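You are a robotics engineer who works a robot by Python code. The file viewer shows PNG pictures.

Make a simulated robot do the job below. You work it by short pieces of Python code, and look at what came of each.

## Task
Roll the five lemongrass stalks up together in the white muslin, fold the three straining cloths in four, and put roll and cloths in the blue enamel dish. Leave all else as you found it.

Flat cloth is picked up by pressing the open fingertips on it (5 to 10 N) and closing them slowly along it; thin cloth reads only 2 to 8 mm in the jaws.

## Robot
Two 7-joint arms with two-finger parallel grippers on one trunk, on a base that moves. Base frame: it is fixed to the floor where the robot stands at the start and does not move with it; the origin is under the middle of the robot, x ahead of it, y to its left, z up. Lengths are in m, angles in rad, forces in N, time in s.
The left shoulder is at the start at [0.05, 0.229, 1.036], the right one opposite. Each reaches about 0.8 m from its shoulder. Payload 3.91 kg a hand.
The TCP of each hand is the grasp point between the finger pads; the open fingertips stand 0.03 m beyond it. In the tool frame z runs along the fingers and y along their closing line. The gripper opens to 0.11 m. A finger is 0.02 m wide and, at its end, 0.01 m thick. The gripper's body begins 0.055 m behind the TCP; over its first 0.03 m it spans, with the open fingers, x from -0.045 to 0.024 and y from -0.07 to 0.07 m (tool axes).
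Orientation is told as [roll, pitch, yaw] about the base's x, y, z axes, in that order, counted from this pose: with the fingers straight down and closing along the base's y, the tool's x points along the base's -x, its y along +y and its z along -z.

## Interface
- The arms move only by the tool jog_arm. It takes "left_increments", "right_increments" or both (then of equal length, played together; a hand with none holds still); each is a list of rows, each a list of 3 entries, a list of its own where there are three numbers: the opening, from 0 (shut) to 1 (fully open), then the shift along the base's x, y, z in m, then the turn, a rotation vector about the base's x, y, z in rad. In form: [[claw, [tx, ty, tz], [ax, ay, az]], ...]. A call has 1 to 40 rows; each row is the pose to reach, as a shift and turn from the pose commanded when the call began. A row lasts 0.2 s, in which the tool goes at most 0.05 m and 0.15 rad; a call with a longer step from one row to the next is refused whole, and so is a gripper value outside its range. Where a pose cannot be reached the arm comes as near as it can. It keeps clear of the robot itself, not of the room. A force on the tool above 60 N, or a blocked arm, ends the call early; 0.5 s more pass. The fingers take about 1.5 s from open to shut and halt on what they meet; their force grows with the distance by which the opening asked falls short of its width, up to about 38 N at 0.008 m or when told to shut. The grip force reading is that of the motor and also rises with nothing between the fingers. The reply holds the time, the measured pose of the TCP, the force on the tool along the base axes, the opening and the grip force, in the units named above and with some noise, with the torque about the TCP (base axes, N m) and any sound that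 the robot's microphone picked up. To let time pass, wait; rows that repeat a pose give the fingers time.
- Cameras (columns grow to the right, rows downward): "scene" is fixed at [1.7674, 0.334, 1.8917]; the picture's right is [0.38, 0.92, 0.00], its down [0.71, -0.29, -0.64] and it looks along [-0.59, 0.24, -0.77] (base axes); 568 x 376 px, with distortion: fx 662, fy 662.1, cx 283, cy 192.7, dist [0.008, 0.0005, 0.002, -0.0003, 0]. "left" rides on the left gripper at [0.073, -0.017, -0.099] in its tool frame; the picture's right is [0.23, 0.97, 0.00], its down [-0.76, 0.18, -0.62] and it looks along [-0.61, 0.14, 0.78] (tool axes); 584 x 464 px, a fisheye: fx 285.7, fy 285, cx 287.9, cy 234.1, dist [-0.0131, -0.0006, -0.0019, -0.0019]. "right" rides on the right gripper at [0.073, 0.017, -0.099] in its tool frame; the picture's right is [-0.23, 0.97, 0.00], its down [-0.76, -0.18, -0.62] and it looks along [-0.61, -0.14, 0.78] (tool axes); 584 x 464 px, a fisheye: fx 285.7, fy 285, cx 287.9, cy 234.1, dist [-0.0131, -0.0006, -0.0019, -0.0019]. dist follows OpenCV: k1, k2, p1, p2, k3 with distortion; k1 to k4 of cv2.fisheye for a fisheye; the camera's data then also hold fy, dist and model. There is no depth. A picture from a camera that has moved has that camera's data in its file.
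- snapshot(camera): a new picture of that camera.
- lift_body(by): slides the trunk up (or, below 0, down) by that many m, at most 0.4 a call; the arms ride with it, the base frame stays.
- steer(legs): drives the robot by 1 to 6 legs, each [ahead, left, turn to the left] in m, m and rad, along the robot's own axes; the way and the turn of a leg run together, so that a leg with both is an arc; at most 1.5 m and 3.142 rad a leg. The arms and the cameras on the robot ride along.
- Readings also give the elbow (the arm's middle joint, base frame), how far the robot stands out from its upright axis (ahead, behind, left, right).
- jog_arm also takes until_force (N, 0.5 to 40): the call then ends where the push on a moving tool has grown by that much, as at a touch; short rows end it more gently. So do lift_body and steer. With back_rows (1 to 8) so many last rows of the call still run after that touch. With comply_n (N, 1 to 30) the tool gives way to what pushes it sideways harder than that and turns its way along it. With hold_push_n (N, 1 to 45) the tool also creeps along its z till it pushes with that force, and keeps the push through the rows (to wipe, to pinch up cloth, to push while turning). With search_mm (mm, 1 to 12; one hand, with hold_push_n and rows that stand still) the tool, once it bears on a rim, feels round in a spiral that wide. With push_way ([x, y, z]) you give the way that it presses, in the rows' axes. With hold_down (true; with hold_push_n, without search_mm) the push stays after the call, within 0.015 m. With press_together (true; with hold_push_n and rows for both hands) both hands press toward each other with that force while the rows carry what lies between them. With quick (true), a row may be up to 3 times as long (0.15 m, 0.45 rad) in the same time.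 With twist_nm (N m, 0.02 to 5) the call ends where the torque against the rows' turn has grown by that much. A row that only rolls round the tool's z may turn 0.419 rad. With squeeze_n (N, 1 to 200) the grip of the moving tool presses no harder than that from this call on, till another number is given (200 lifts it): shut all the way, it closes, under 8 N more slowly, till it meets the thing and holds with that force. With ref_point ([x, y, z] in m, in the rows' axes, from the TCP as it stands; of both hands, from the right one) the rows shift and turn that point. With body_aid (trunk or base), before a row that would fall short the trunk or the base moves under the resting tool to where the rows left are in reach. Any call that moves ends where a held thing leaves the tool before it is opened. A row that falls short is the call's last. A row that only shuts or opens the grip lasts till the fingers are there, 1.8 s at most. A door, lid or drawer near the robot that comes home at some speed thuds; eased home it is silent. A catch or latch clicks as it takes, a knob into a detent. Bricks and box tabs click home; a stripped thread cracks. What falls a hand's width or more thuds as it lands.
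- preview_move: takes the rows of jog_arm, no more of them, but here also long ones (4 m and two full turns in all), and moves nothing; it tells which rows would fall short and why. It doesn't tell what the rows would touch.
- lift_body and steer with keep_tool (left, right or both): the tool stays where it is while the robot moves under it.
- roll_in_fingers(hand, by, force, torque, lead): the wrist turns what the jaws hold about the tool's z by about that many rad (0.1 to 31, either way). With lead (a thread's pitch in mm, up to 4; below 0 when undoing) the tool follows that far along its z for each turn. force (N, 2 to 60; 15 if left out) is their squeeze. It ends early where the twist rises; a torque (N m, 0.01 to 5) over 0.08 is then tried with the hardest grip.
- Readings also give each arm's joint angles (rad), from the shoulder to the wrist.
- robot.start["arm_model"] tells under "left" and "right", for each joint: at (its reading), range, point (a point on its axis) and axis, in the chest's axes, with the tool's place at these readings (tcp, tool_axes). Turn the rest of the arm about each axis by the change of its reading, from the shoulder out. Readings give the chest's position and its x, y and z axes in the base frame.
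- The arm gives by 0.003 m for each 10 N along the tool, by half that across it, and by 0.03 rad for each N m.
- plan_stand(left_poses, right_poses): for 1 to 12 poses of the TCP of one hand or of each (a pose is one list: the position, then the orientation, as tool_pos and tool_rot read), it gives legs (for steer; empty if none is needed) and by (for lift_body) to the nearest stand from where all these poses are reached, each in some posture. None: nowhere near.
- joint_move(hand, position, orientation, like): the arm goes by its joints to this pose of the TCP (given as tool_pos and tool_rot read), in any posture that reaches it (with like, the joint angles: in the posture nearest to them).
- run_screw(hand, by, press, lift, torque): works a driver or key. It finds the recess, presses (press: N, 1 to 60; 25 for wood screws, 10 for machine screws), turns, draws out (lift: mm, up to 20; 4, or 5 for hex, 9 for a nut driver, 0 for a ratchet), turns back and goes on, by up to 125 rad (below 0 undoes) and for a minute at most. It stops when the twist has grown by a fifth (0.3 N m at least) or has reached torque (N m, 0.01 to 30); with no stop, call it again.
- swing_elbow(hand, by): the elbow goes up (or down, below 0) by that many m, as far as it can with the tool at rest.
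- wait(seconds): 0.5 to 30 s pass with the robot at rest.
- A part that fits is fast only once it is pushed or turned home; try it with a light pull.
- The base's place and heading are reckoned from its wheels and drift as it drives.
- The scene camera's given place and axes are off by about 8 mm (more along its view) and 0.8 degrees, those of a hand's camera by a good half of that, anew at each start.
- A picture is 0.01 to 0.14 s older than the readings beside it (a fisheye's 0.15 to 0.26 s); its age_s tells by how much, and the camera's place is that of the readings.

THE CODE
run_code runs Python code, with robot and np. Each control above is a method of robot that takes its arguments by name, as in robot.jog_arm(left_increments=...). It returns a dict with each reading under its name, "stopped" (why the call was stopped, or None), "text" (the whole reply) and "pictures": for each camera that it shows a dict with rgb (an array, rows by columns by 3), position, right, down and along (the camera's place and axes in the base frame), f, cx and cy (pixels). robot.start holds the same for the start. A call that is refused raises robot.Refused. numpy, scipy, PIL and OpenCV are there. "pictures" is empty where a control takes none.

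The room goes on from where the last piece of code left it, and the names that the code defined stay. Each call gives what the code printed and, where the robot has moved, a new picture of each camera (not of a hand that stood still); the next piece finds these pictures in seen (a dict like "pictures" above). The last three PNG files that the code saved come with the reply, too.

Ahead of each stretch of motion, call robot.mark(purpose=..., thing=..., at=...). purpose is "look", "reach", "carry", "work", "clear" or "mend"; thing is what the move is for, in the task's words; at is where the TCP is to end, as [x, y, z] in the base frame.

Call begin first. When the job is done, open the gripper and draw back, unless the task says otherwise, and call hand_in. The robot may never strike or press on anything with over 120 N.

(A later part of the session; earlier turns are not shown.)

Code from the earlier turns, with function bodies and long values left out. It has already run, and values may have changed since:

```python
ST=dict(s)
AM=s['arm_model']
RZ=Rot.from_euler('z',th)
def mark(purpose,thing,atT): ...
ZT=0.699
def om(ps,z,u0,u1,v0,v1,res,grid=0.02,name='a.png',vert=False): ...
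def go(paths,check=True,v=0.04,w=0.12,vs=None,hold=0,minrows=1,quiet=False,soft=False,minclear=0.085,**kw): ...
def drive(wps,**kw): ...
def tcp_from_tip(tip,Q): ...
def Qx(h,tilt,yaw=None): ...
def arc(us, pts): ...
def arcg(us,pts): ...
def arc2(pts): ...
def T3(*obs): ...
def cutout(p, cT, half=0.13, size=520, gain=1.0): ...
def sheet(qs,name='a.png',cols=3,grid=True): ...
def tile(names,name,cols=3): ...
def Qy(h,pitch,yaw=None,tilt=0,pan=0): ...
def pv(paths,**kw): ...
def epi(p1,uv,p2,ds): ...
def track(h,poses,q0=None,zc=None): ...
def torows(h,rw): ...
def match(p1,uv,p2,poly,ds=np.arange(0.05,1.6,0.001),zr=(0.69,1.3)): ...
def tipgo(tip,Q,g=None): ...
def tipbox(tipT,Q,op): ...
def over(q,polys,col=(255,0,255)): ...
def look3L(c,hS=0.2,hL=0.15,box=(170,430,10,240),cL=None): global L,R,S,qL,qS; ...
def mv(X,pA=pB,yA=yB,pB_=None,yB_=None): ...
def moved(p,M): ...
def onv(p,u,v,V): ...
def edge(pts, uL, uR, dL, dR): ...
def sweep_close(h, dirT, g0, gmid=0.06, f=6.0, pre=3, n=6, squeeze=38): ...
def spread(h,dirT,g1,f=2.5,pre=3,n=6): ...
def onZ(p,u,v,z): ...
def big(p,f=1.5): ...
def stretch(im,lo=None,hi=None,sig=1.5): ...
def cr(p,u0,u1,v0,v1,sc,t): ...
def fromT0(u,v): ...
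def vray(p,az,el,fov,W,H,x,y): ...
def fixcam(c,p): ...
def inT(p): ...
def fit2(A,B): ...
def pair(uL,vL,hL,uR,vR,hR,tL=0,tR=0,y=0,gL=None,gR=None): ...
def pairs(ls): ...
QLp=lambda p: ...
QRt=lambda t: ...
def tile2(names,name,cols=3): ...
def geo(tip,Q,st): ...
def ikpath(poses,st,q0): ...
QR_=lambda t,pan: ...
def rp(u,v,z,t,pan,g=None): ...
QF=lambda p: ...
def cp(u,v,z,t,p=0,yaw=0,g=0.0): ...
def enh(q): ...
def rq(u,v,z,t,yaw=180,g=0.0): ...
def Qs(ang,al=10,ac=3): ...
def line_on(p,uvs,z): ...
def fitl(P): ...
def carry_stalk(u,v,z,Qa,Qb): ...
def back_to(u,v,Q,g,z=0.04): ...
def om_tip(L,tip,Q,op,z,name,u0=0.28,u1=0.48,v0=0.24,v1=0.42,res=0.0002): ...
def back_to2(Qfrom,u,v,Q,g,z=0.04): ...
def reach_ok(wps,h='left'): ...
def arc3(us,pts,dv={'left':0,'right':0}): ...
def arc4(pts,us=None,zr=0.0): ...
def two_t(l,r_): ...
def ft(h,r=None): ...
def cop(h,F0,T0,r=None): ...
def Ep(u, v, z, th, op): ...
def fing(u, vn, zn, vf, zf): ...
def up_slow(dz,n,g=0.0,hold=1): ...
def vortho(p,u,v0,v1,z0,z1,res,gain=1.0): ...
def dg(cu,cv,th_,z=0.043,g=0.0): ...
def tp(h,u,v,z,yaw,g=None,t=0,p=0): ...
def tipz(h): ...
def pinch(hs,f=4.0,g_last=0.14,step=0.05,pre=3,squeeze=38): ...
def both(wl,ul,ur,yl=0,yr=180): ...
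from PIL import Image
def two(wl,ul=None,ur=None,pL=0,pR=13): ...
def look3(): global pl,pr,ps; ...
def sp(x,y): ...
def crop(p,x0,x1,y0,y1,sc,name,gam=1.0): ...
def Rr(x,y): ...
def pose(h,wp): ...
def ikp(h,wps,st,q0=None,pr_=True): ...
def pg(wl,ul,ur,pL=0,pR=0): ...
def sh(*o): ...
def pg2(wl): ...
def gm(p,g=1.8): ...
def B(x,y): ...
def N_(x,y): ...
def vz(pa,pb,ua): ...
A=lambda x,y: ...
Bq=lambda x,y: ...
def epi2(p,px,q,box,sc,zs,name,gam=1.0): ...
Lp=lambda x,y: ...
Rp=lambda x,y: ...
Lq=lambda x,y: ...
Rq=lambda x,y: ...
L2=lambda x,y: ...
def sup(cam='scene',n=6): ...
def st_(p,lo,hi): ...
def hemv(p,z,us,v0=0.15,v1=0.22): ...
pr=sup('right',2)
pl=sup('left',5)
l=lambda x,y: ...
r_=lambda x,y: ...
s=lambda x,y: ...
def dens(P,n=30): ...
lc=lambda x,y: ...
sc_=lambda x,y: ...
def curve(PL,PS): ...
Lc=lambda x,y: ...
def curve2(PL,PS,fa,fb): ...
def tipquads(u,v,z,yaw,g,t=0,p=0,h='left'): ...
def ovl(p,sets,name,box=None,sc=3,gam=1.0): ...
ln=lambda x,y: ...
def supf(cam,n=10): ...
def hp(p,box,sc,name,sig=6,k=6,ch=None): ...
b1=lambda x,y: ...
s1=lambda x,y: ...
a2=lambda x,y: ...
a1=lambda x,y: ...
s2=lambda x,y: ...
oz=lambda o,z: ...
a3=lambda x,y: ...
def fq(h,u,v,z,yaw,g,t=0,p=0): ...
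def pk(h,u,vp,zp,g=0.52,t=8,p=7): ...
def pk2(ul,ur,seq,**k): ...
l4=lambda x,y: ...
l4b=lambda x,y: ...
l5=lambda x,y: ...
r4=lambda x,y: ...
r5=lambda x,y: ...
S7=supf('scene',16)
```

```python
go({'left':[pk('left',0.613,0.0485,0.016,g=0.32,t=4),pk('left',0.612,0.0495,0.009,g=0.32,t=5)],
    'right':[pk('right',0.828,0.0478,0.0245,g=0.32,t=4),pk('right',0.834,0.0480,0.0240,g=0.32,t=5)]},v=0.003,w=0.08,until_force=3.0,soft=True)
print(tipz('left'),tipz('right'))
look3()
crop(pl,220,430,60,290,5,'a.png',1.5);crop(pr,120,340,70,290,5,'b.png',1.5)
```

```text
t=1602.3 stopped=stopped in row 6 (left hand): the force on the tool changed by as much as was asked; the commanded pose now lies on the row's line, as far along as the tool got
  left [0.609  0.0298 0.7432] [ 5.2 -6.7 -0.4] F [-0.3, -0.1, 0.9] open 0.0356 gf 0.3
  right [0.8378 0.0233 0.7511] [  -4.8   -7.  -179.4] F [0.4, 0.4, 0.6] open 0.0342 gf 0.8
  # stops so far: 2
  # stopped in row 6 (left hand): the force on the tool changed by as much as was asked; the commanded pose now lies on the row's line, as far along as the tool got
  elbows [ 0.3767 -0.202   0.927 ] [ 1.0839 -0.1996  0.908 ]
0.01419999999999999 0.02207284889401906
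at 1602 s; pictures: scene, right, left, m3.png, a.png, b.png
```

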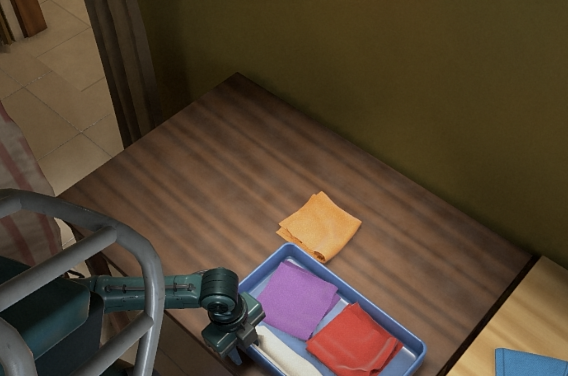

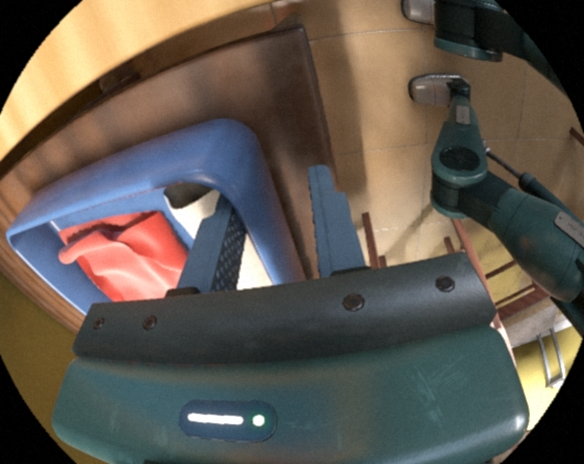

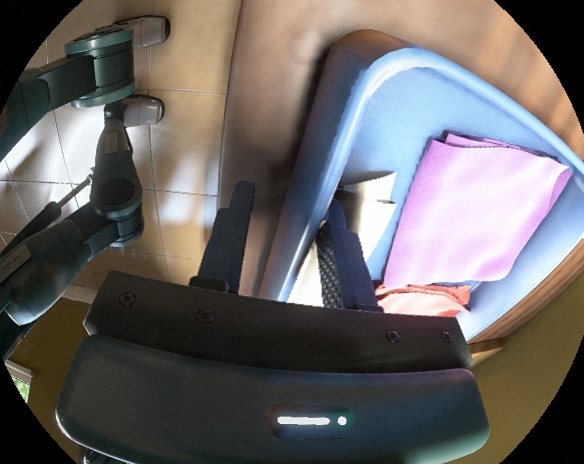

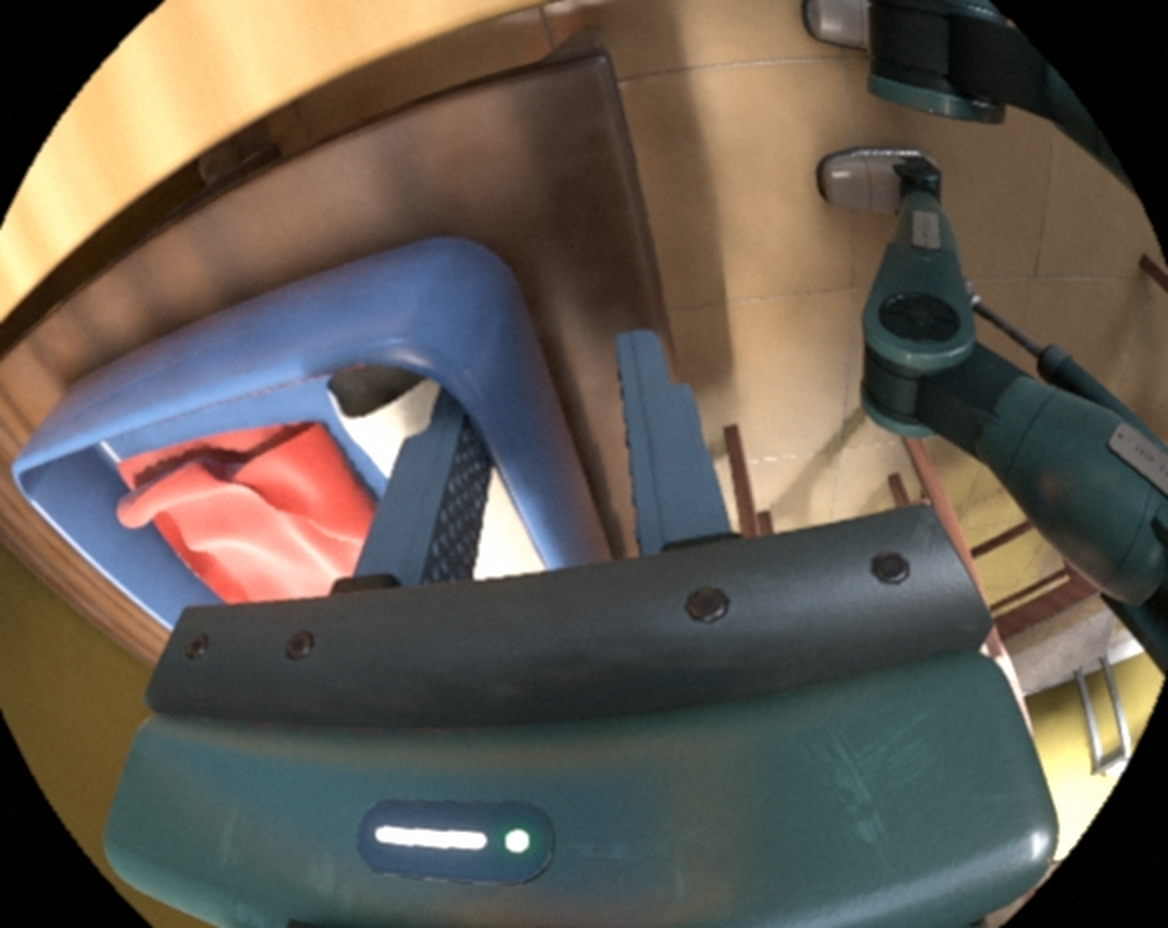

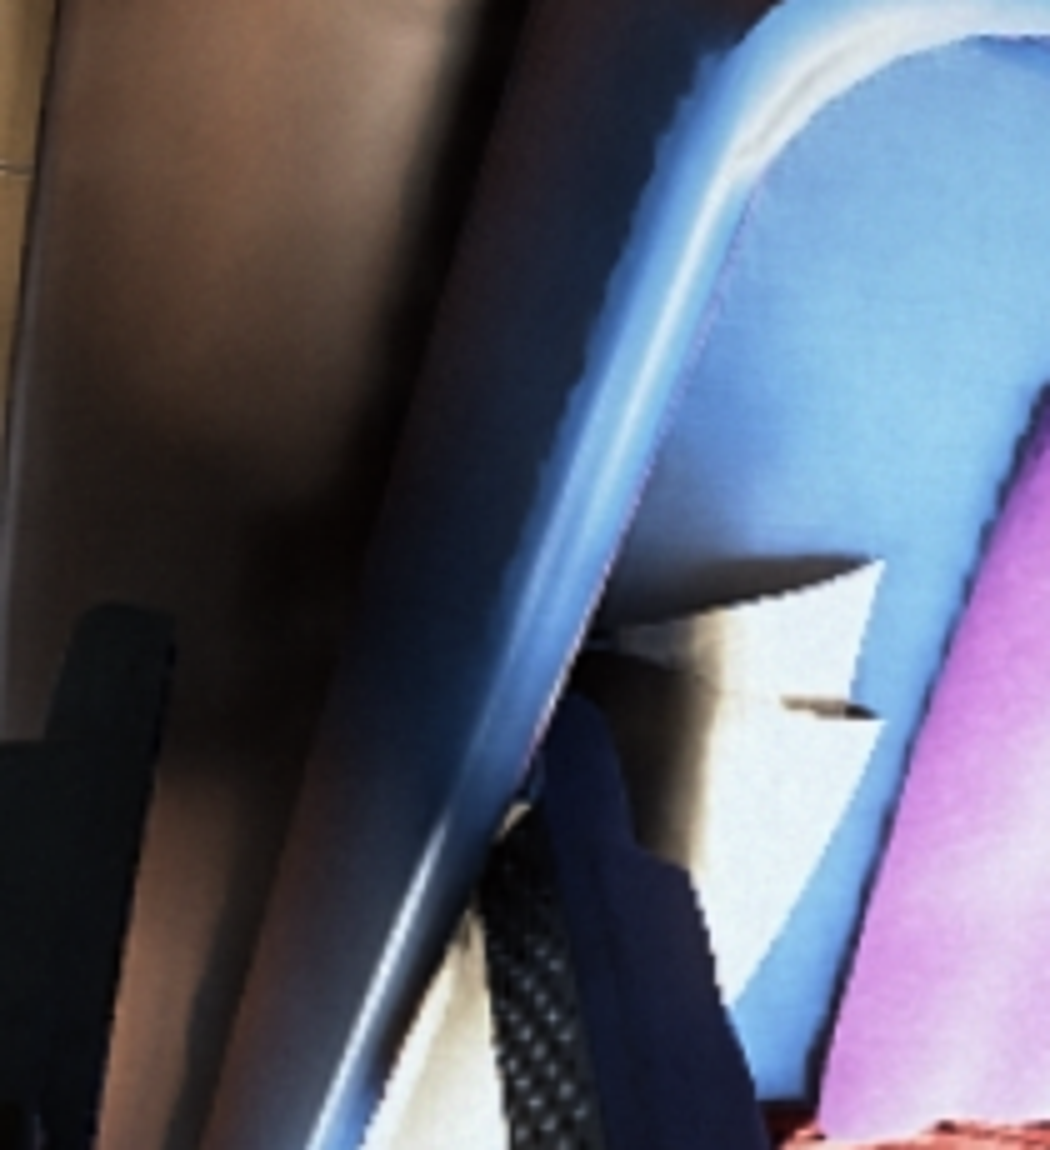

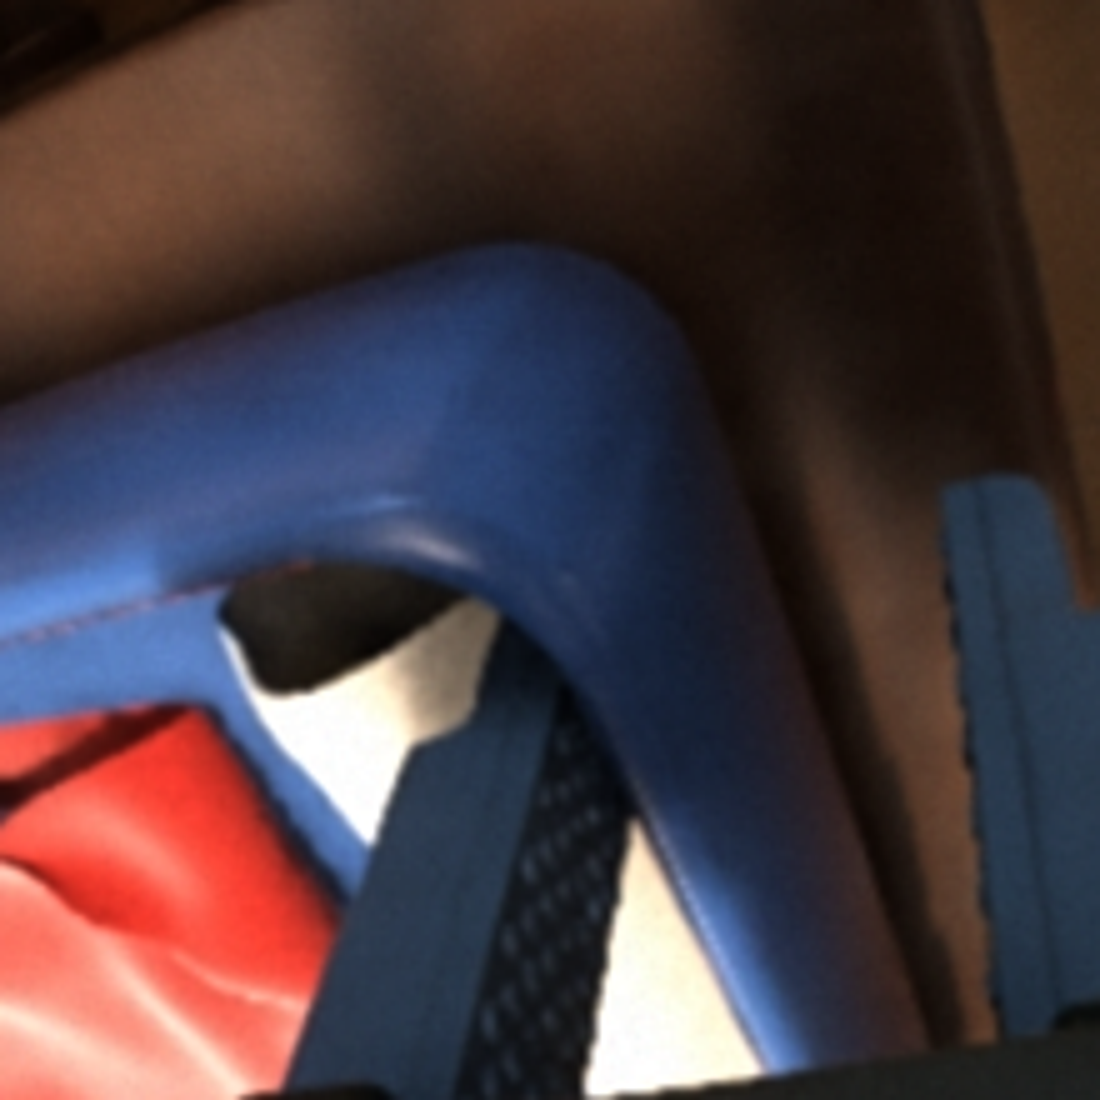

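```python
go({'right':[pk('right',0.8345,0.0485,0.016,g=0.32,t=5),pk('right',0.835,0.0495,0.008,g=0.32,t=5)]},v=0.003,w=0.08,until_force=3.0,soft=True)
print(tipz('left'),tipz('right'),RZ.inv().apply(ST['left_ft_force']),RZ.inv().apply(ST['right_ft_force']))
look3()
S8=supf('scene',16)
om([gm(S7,2),gm(S8,2)],ZT+0.025,0.60,0.80,0.02,0.13,0.0002,0.01,'c.png',vert=True)
```

```text
t=1603.7 stopped=stopped in row 4 (right hand): the force on the tool changed by as much as was asked; the commanded pose now lies on the row's line, as far along as the tool got
  right [0.8378 0.0239 0.7491] [  -4.8   -7.  -179.4] F [0.1, 0.6, 1.3] open 0.0342 gf 0.3
  # stops so far: 2
  # stopped in row 4 (right hand): the force on the tool changed by as much as was asked; the commanded pose now lies on the row's line, as far along as the tool got
  elbows [ 0.3752 -0.2018  0.928 ] [ 1.0839 -0.1996  0.908 ]
0.01529999999999998 0.020072848894019057 [0.0946 0.3018 0.3   ] [0.4324 0.4279 1.3   ]
at 1604 s; pictures: scene, m2.png, m3.png, c.png
```

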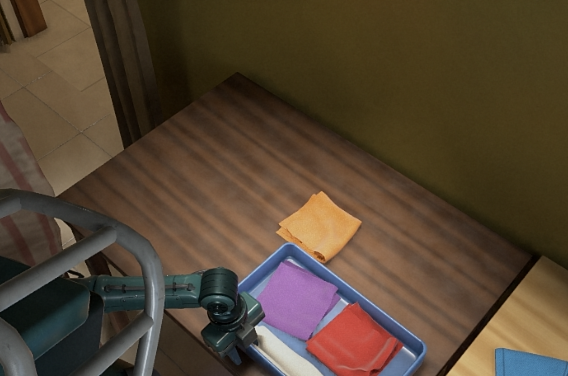

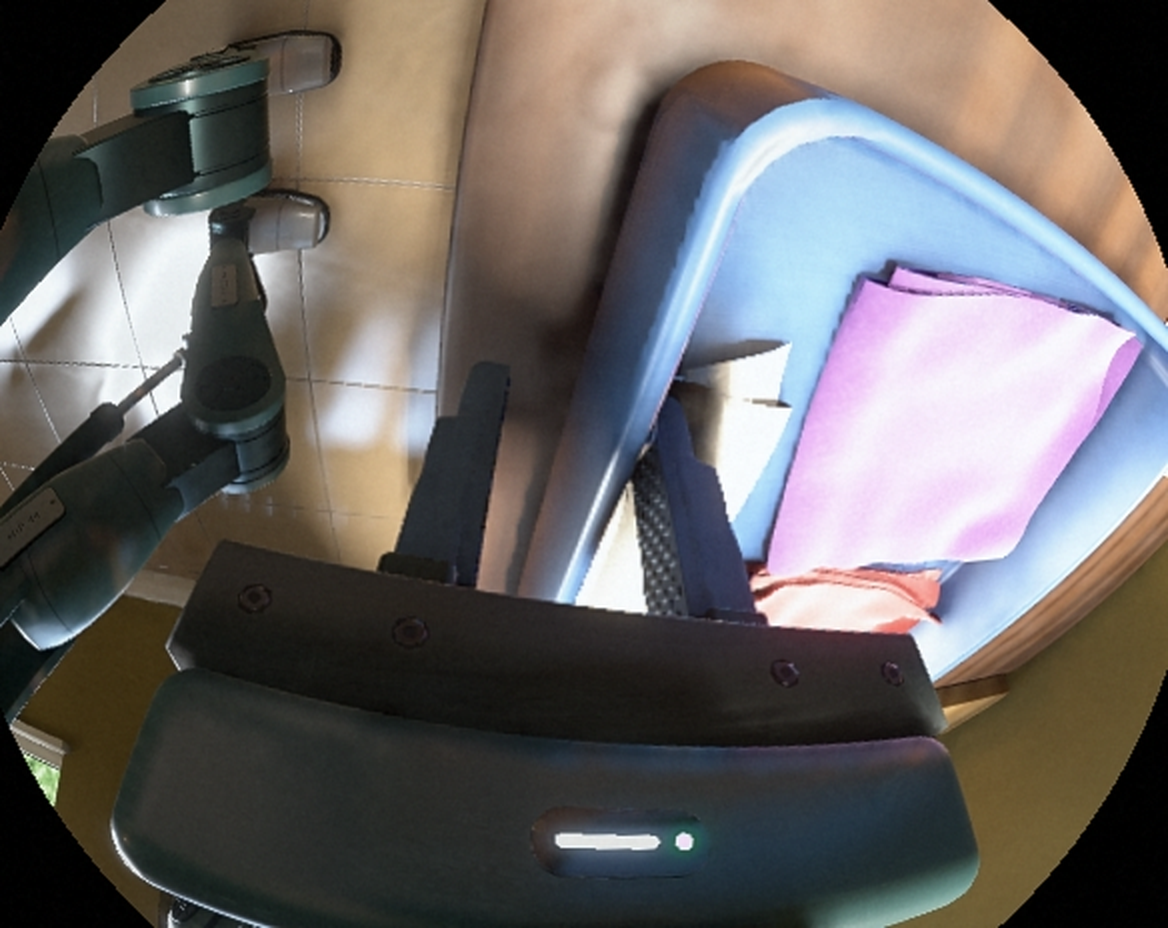

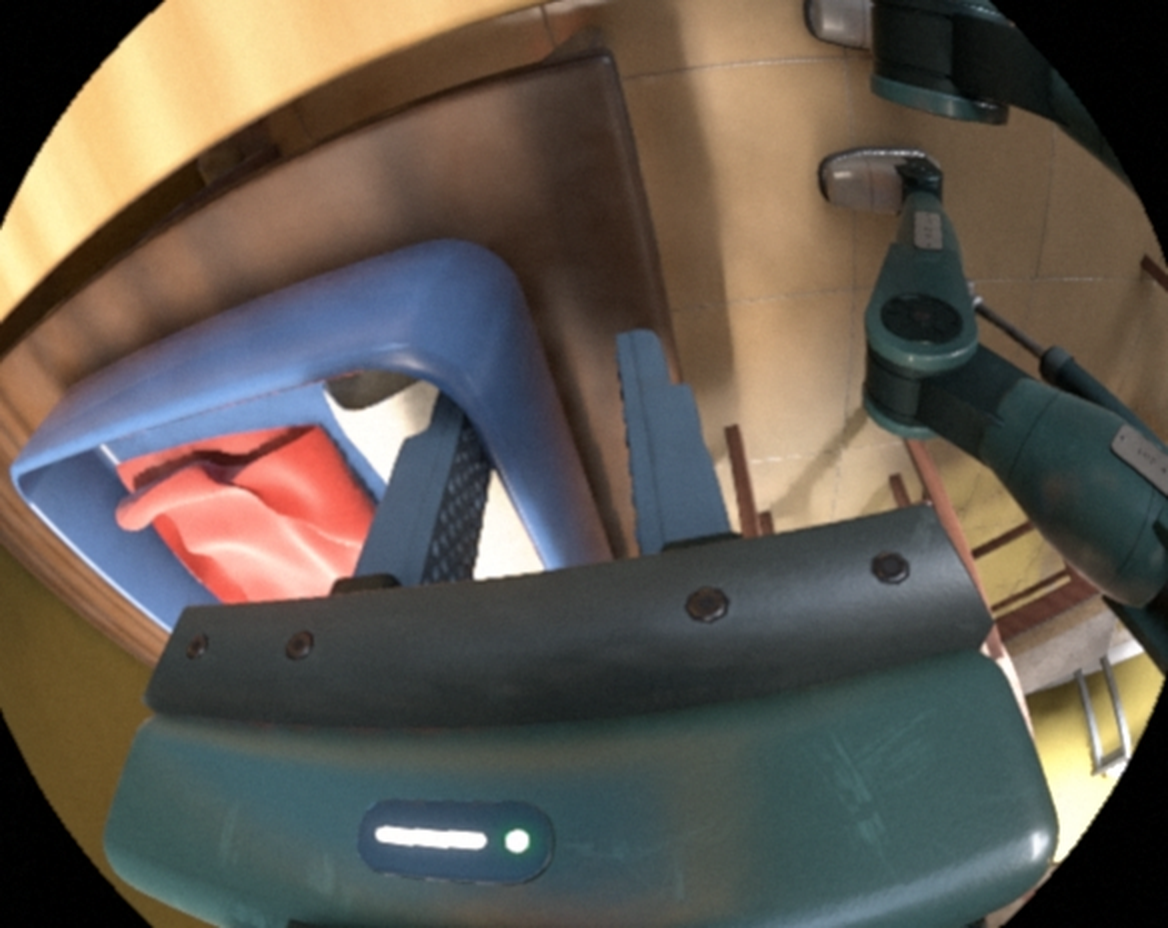

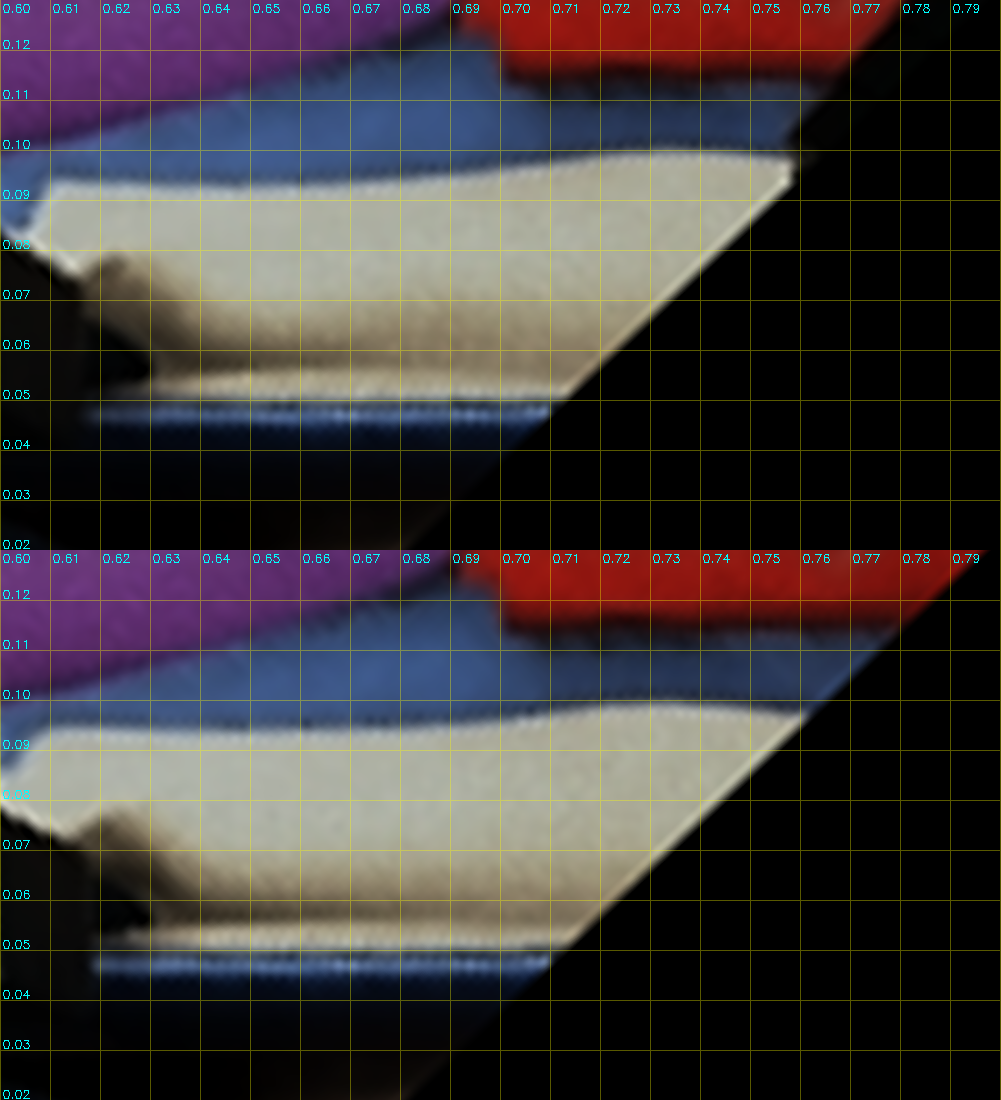

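```python
mark('clear','white muslin roll',[0.82,0.07,ZT+0.12])
go({'left':[pk('left',0.611,0.0510,0.013,g=0.32,t=5),pk('left',0.596,0.0520,0.020,g=0.32,t=4),pk('left',0.592,0.0520,0.045,g=0.32,t=3),pk('left',0.600,0.060,0.075,g=0.36,t=3),pk('left',0.635,0.095,0.095,g=0.5,t=3,p=10)],
    'right':[pk('right',0.835,0.0505,0.0250,g=0.32,t=4),pk('right',0.837,0.0520,0.033,g=0.32,t=3),pk('right',0.837,0.0520,0.052,g=0.32,t=3),pk('right',0.835,0.060,0.078,g=0.36,t=3),pk('right',0.815,0.095,0.098,g=0.5,t=3,p=10)]},vs=[0.003,0.008,0.012,0.02,0.03],w=0.1)
look3()
```

```text
t=1606.1 stopped=None
  left [0.6291 0.066  0.8272] [ 3.  -9.9 -0.3] F [-0.5, -0.3, -1.0] open 0.0554 gf 0.0
  right [0.8193 0.0617 0.8253] [  -3.2  -10.  -179.2] F [1.0, 0.4, -0.1] open 0.0552 gf 0.0
  # stops so far: 2
  elbows [ 0.3924 -0.1525  0.945 ] [ 1.0636 -0.1525  0.9248]
at 1606 s; pictures: scene, right, left, m1.png, m2.png, m3.png
```

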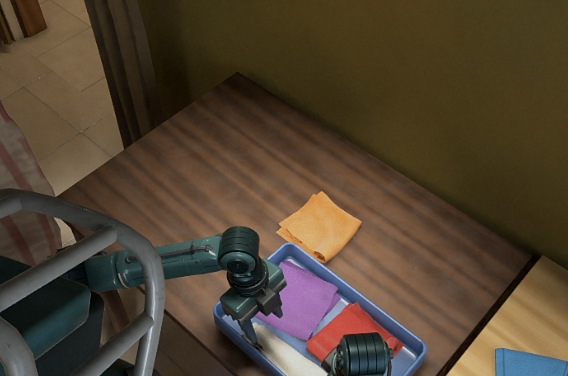

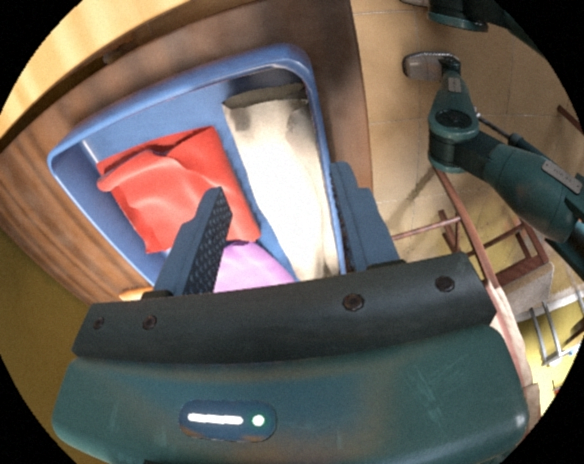

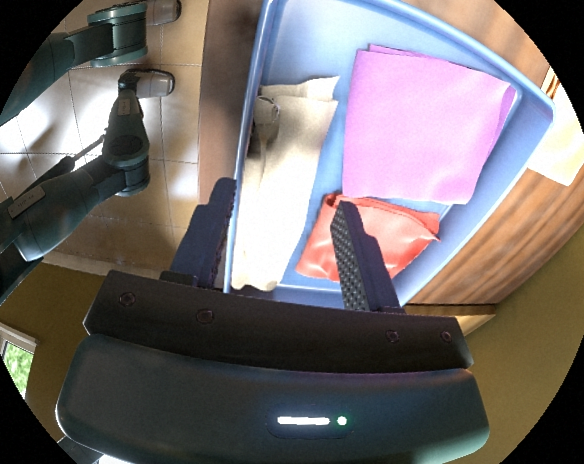

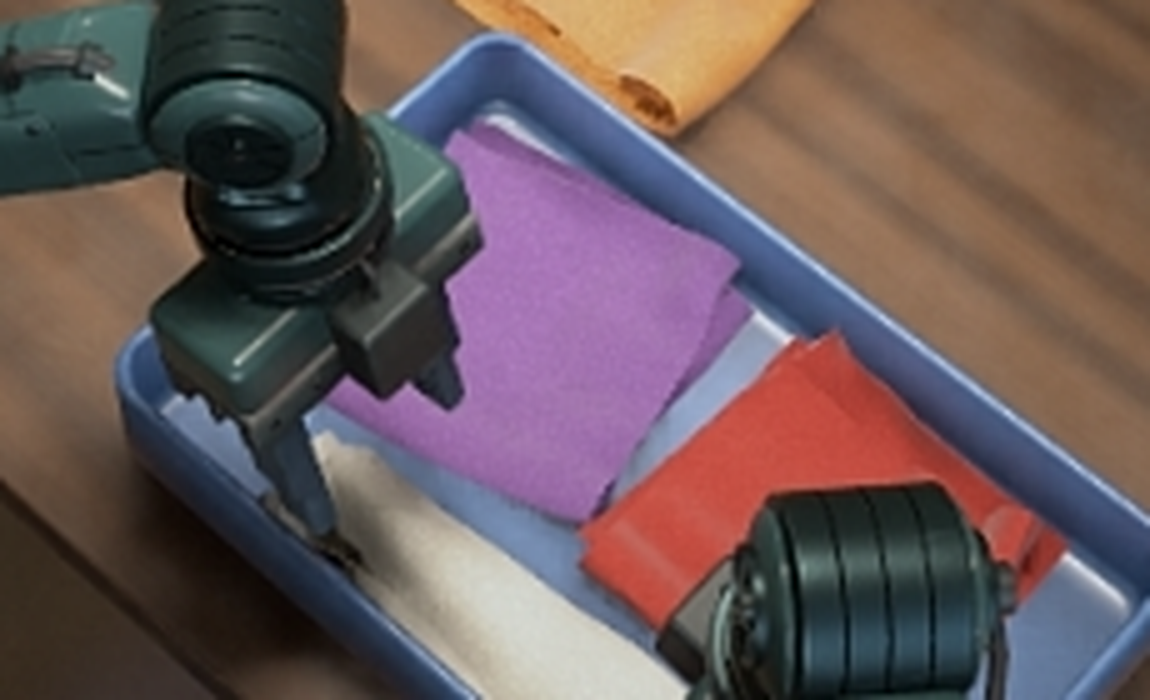

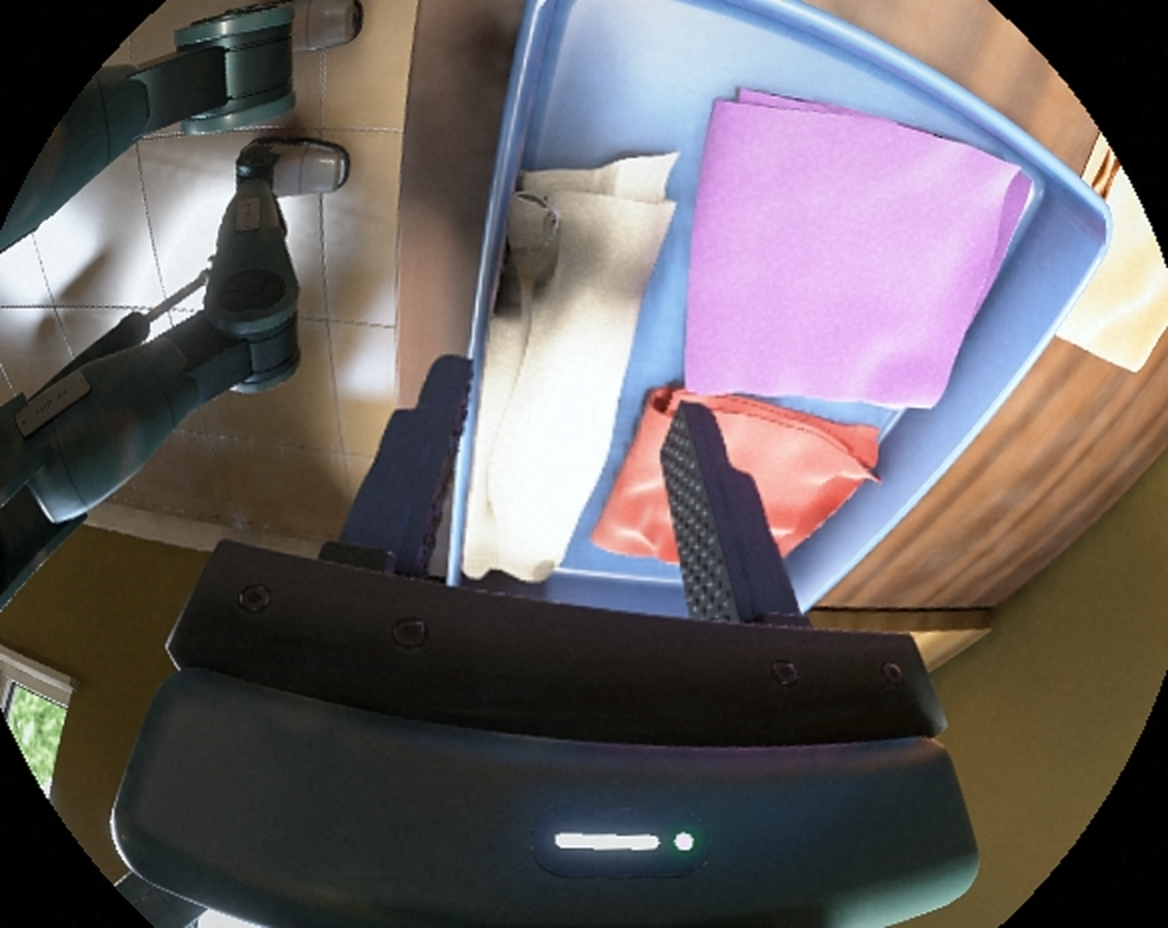

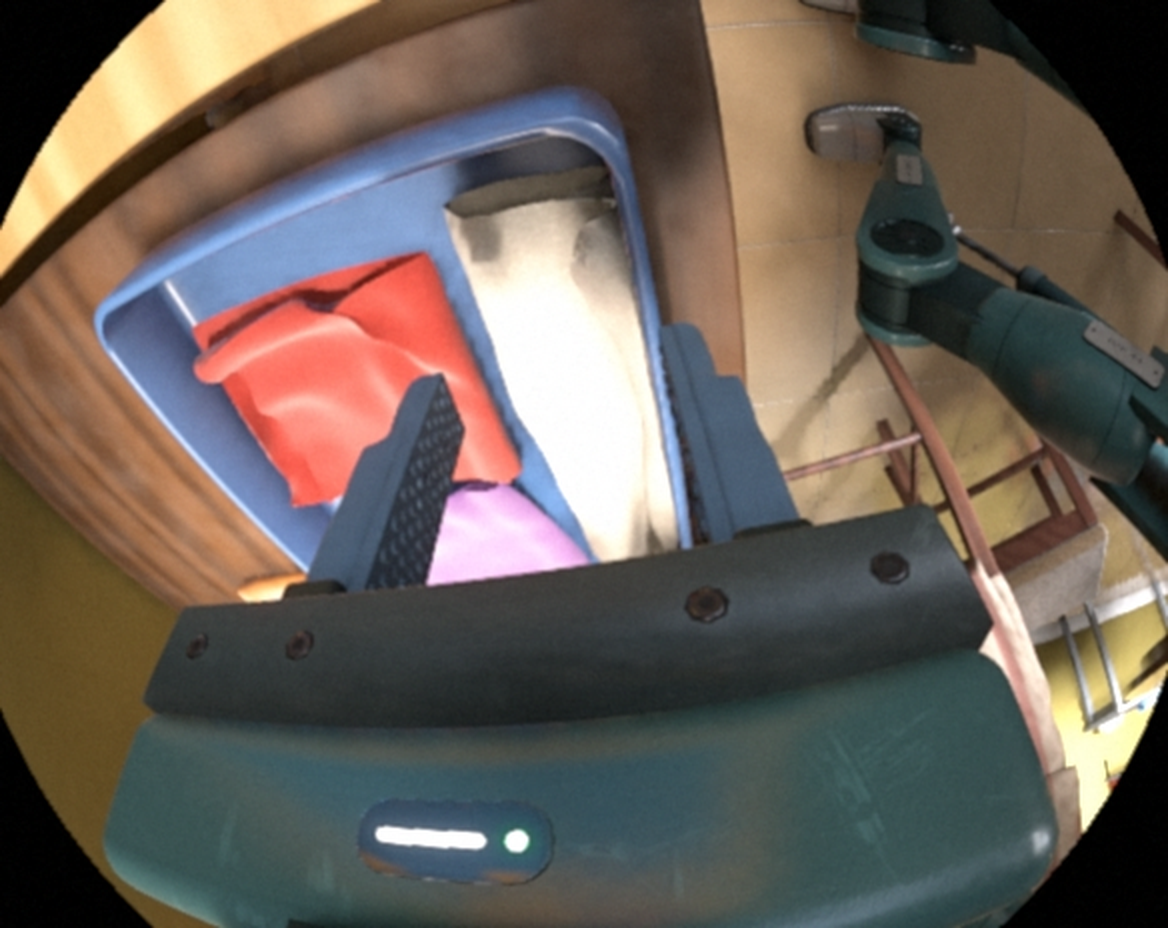

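```python
L9=supf('left',16);R9=supf('right',16);S9=supf('scene',16)
crop(L9,220,350,65,300,5,'t1.png',3.0); hp(L9,(220,350,65,300),5,'t2.png',3,12)
A_=np.hstack([np.array(Image.open('t1.png')),np.array(Image.open('t2.png'))])
crop(R9,215,350,70,290,5,'t1.png',3.5); hp(R9,(215,350,70,290),5,'t2.png',3,14)
B_=np.hstack([np.array(Image.open('t1.png')),np.array(Image.open('t2.png'))])
Image.fromarray(A_).save('a.png');Image.fromarray(B_).save('b.png')
om([gm(L9,3),gm(R9,3.5),gm(S9,2)],ZT+0.03,0.57,0.86,0.02,0.12,0.00025,0.01,'c.png',vert=True)
```

```text
at 1606 s; pictures: a.png, b.png, c.png
```

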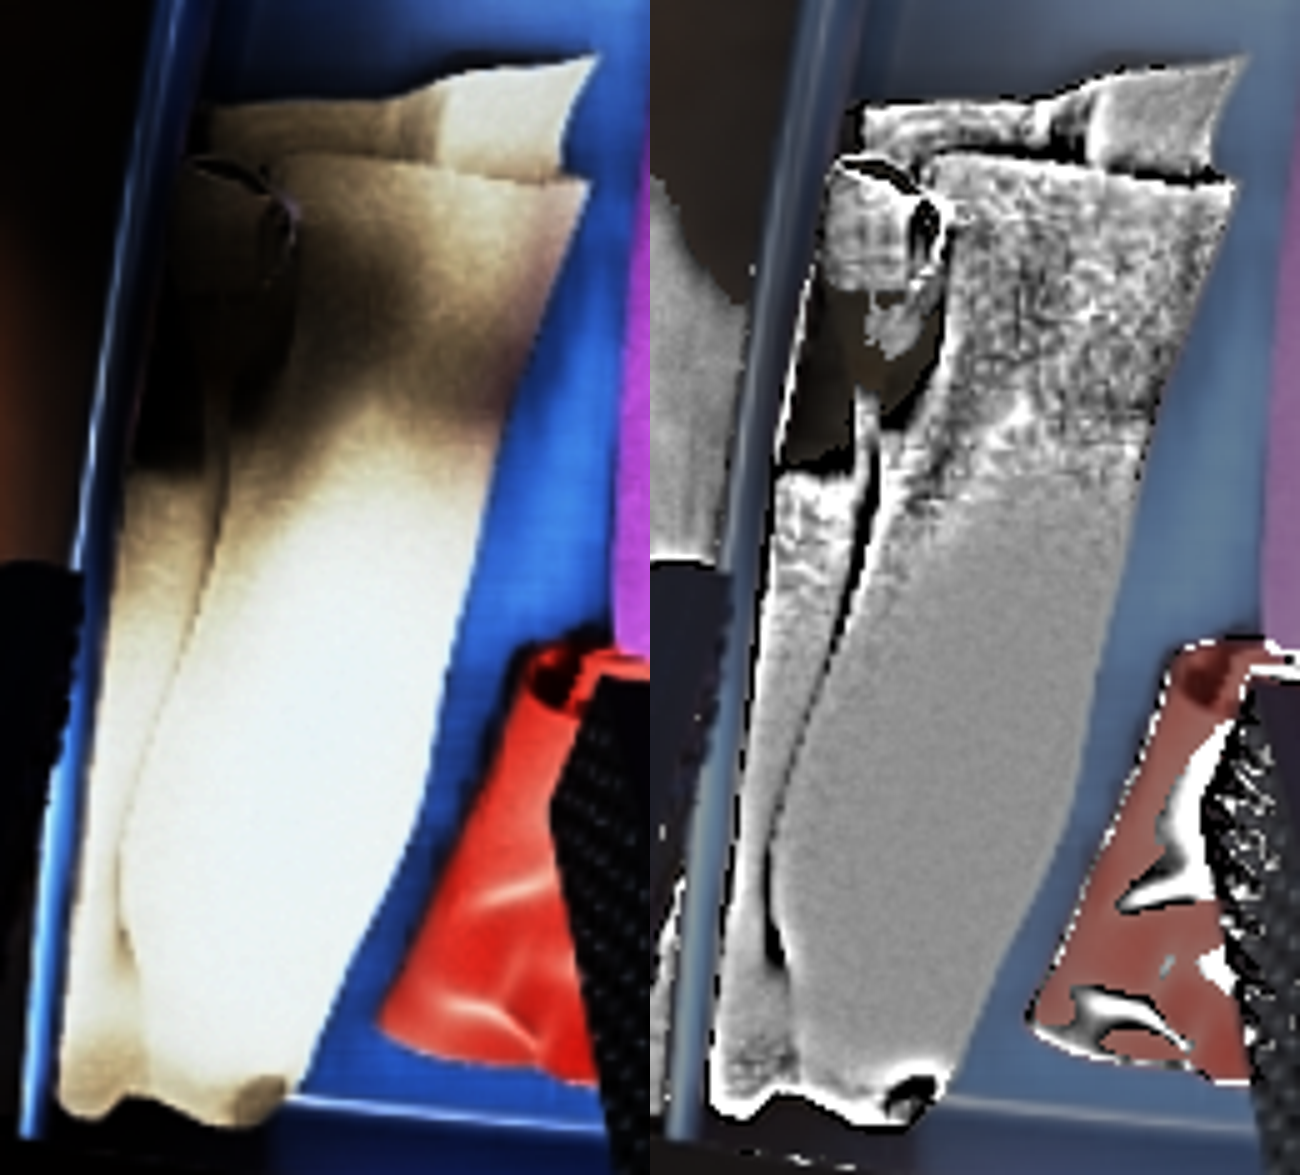

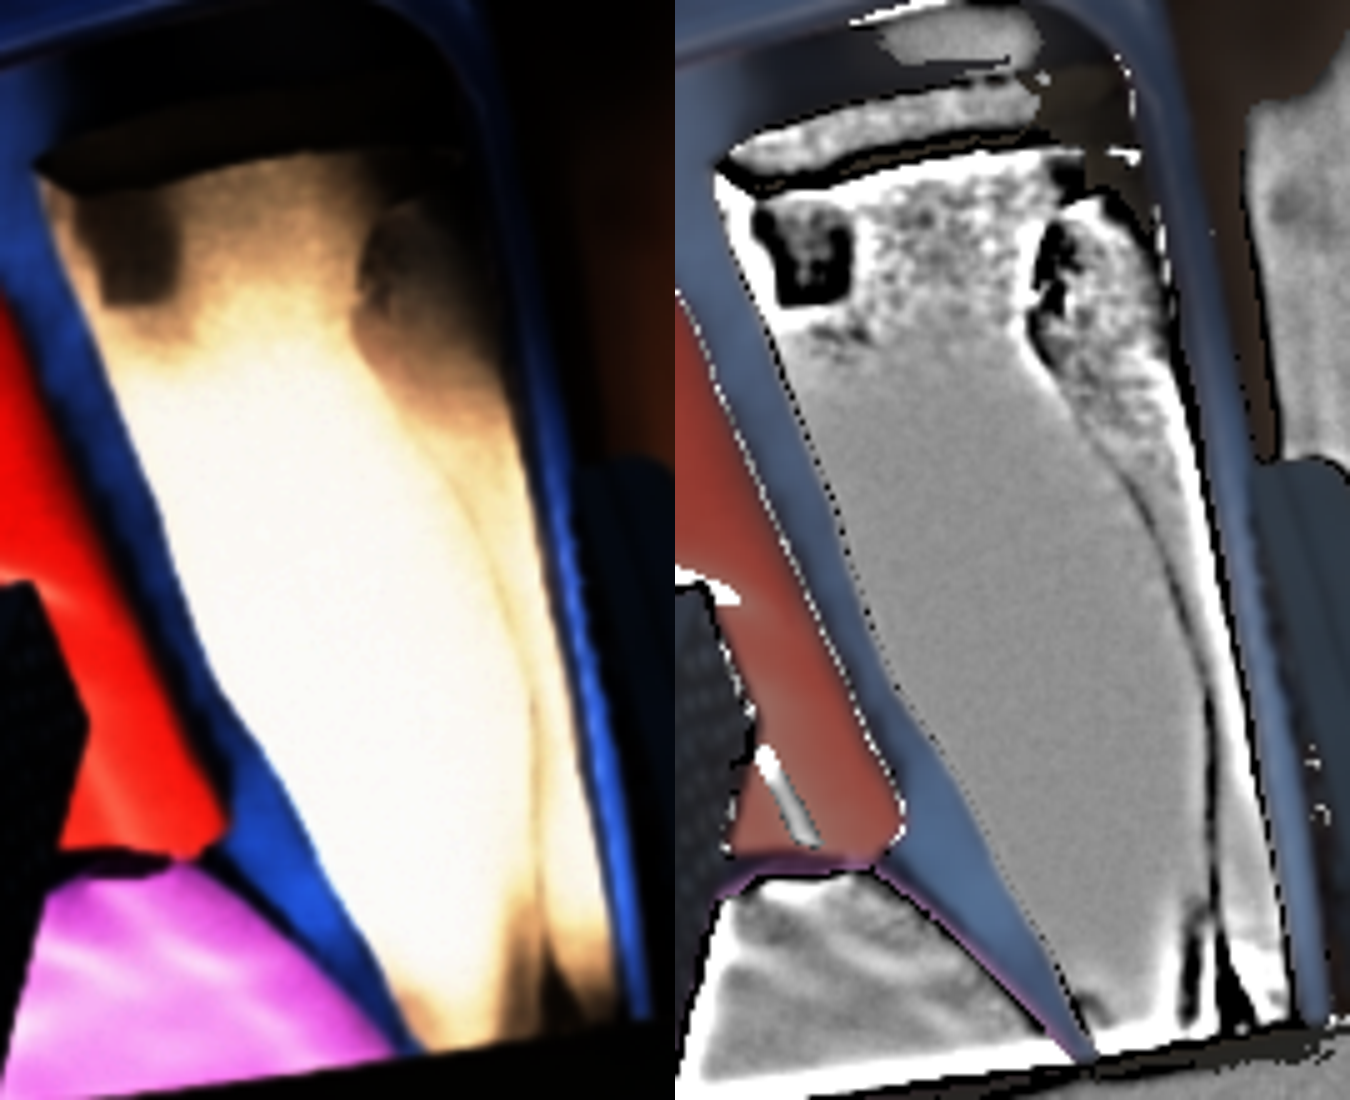

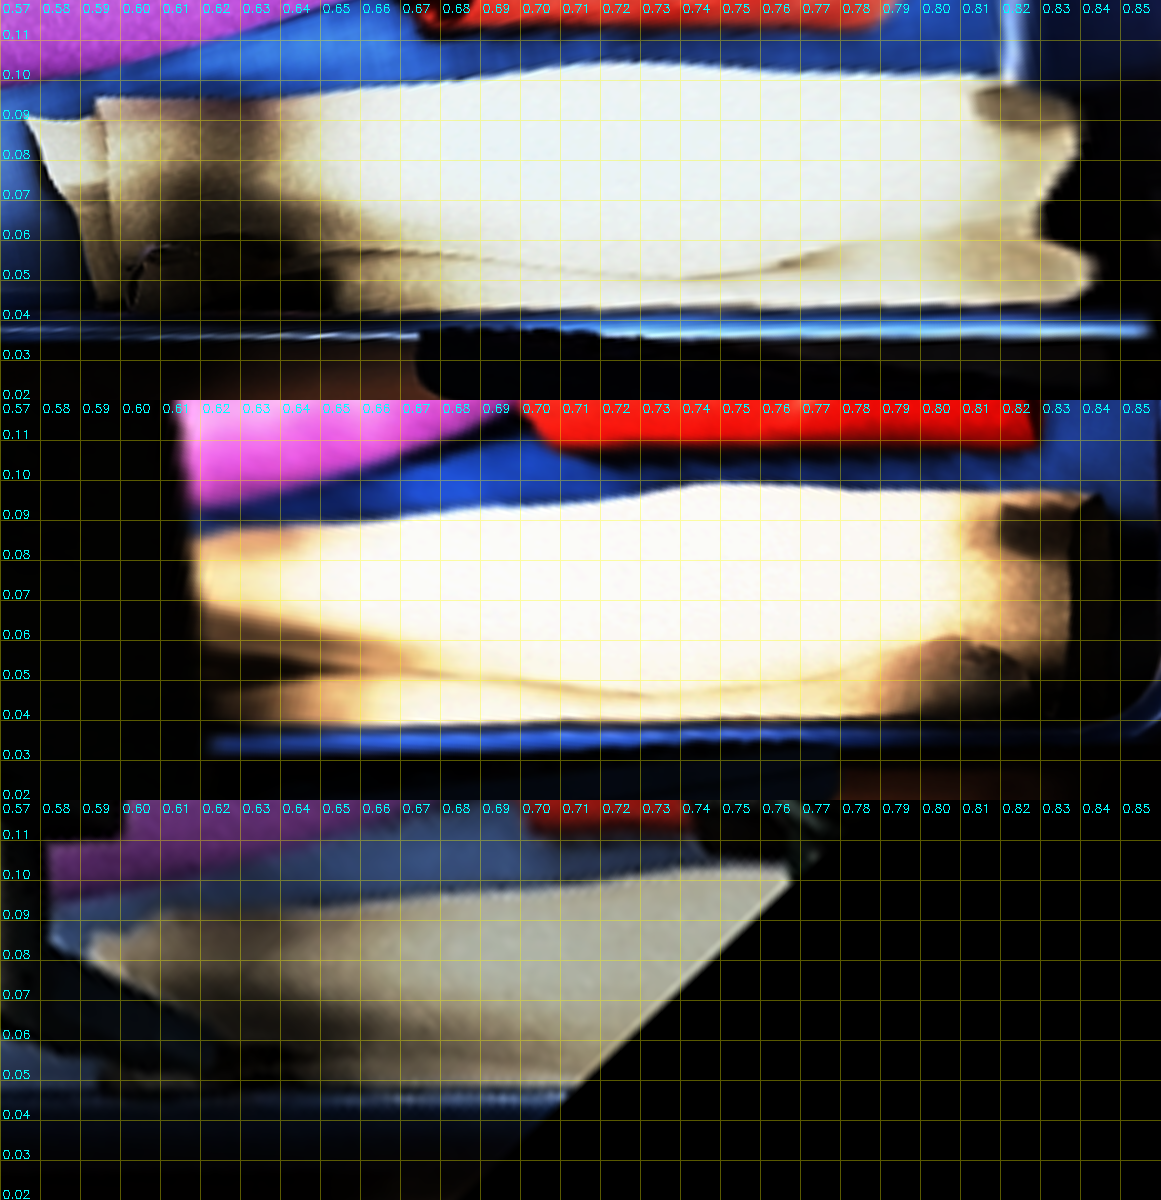

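```python
def dg0(cu,cv,th_,z=0.043,g=0.0):
    a=np.radians(th_); Gp=np.array([cu,cv])+np.array([[np.cos(a),-np.sin(a)],[np.sin(a),np.cos(a)]])@np.array([0.1105,0.008])
    return cp(Gp[0],Gp[1],z,0,0,92.5+th_-180,g)
PATH=[(0.70,0.151,87.3),(0.45,0.149,89),(0.345,0.157,81),(0.32,0.165,72),(0.26,0.212,45),(0.205,0.245,20),(0.162,0.277,0)]
print(AM['left']['rg'].round(2).tolist())
for st in [(0.728,-0.292,54,1.137),(0.7516,-0.3613,89.6,1.137),(0.70,-0.33,75,1.137)]:
    print(st); ikp('left',[dg0(*x) for x in PATH],st)
```

```text
[[-1.15, 2.97], [-0.4, 2.57], [-2.57, 2.57], [0.03, 2.51], [-2.86, 2.86], [-2.01, 2.01], [-3.0, 3.0]]
(0.728, -0.292, 54, 1.137)
   [ 1.14  1.11 -1.57  1.69  1.32 -1.21 -0.32] err 0.00 m 0.79 elbow [0.44 0.16 1.07] wrist [0.7  0.26 0.96] clr 0.331
   [ 0.92  1.67 -1.57  1.69  1.56 -0.92 -0.89] err 0.00 m 0.82 elbow [0.32 0.06 1.14] wrist [0.44 0.26 0.96] clr 0.190
   [ 0.81  1.74 -1.57  1.49  1.8  -0.84 -1.39] err 0.00 m 0.82 elbow [0.31 0.05 1.16] wrist [0.35 0.27 0.96] clr 0.176
   [ 0.81  1.73 -1.57  1.45  1.83 -0.84 -1.59] err 0.00 m 0.83 elbow [0.31 0.05 1.16] wrist [0.35 0.27 0.96] clr 0.178
   [ 0.83  1.68 -1.57  1.31  1.89 -0.89 -2.16] err 0.00 m 0.84 elbow [0.32 0.06 1.15] wrist [0.33 0.3  0.96] clr 0.190
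   [ 0.78  1.69 -1.57  1.26  1.97 -0.87 -2.7 ] err 0.00 m 0.30 elbow [0.31 0.06 1.15] wrist [0.31 0.29 0.96] clr 0.187
   [ 1.97  1.86 -2.4   1.25  1.57 -1.11 -3.  ] err 1.52 m 0.00 elbow [0.29 0.01 1.09] wrist [0.29 0.28 0.96] clr 0.139
(0.7516, -0.3613, 89.6, 1.137)
   [ 1.27 -0.21 -1.53  0.13  1.43 -1.28 -1.21] err 0.95 m 0.10 elbow [ 0.61 -0.02  1.05] wrist [0.69 0.25 0.96] clr 0.272
   [ 1.27  0.16 -1.57  0.03  1.61 -1.29 -1.66] err 0.84 m 0.00 elbow [ 0.5  -0.01  1.05] wrist [0.44 0.27 0.96] clr 0.272
   [ 1.27  0.34 -1.56  0.13  1.62 -1.26 -1.9 ] err 1.27 m 0.10 elbow [ 0.44 -0.02  1.05] wrist [0.36 0.25 0.97] clr 0.260
   [ 1.27  0.35 -1.56  0.13  1.62 -1.25 -2.07] err 1.86 m 0.10 elbow [ 0.44 -0.02  1.05] wrist [0.35 0.25 0.97] clr 0.257
   [ 1.28  0.36 -1.55  0.13  1.61 -1.22 -2.55] err 4.04 m 0.10 elbow [ 0.43 -0.02  1.05] wrist [0.35 0.25 0.97] clr 0.253
   [ 1.27  0.42 -1.51  0.16  1.58 -1.22 -3.  ] err 4.32 m 0.00 elbow [ 0.42 -0.03  1.05] wrist [0.32 0.24 0.97] clr 0.236
   [ 1.31  0.66 -1.69  0.64  1.57 -1.14 -3.  ] err 7.36 m 0.00 elbow [ 0.35 -0.06  1.07] wrist [0.32 0.22 0.97] clr 0.164
(0.7, -0.33, 75, 1.137)
   [ 1.25  0.36 -1.57  1.    1.37 -1.31 -0.64] err 0.00 m 0.69 elbow [0.48 0.07 1.04] wrist [0.7  0.26 0.96] clr 0.263
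   [ 1.2   0.96 -1.57  1.27  1.45 -1.22 -0.95] err 0.00 m 0.79 elbow [0.3  0.02 1.07] wrist [0.44 0.26 0.96] clr 0.152
   [ 1.19  1.05 -1.57  1.12  1.54 -1.19 -1.35] err 0.00 m 0.82 elbow [ 0.28 -0.    1.07] wrist [0.35 0.27 0.96] clr 0.124
   [ 1.19  1.04 -1.57  1.07  1.56 -1.19 -1.55] err 0.00 m 0.81 elbow [0.28 0.   1.07] wrist [0.35 0.27 0.96] clr 0.128
   [ 1.21  0.96 -1.57  0.87  1.6  -1.21 -2.14] err 0.00 m 0.80 elbow [0.3  0.02 1.07] wrist [0.33 0.3  0.96] clr 0.153
   [ 1.2   0.99 -1.57  0.84  1.63 -1.2  -2.64] err 0.00 m 0.36 elbow [0.3  0.01 1.07] wrist [0.31 0.29 0.96] clr 0.143
   [ 1.14  1.06 -1.48  0.88  1.57 -1.21 -3.  ] err 1.15 m 0.00 elbow [ 0.28 -0.01  1.07] wrist [0.28 0.28 0.96] clr 0.122
at 1606 s; pictures: none, as the robot has not moved
```

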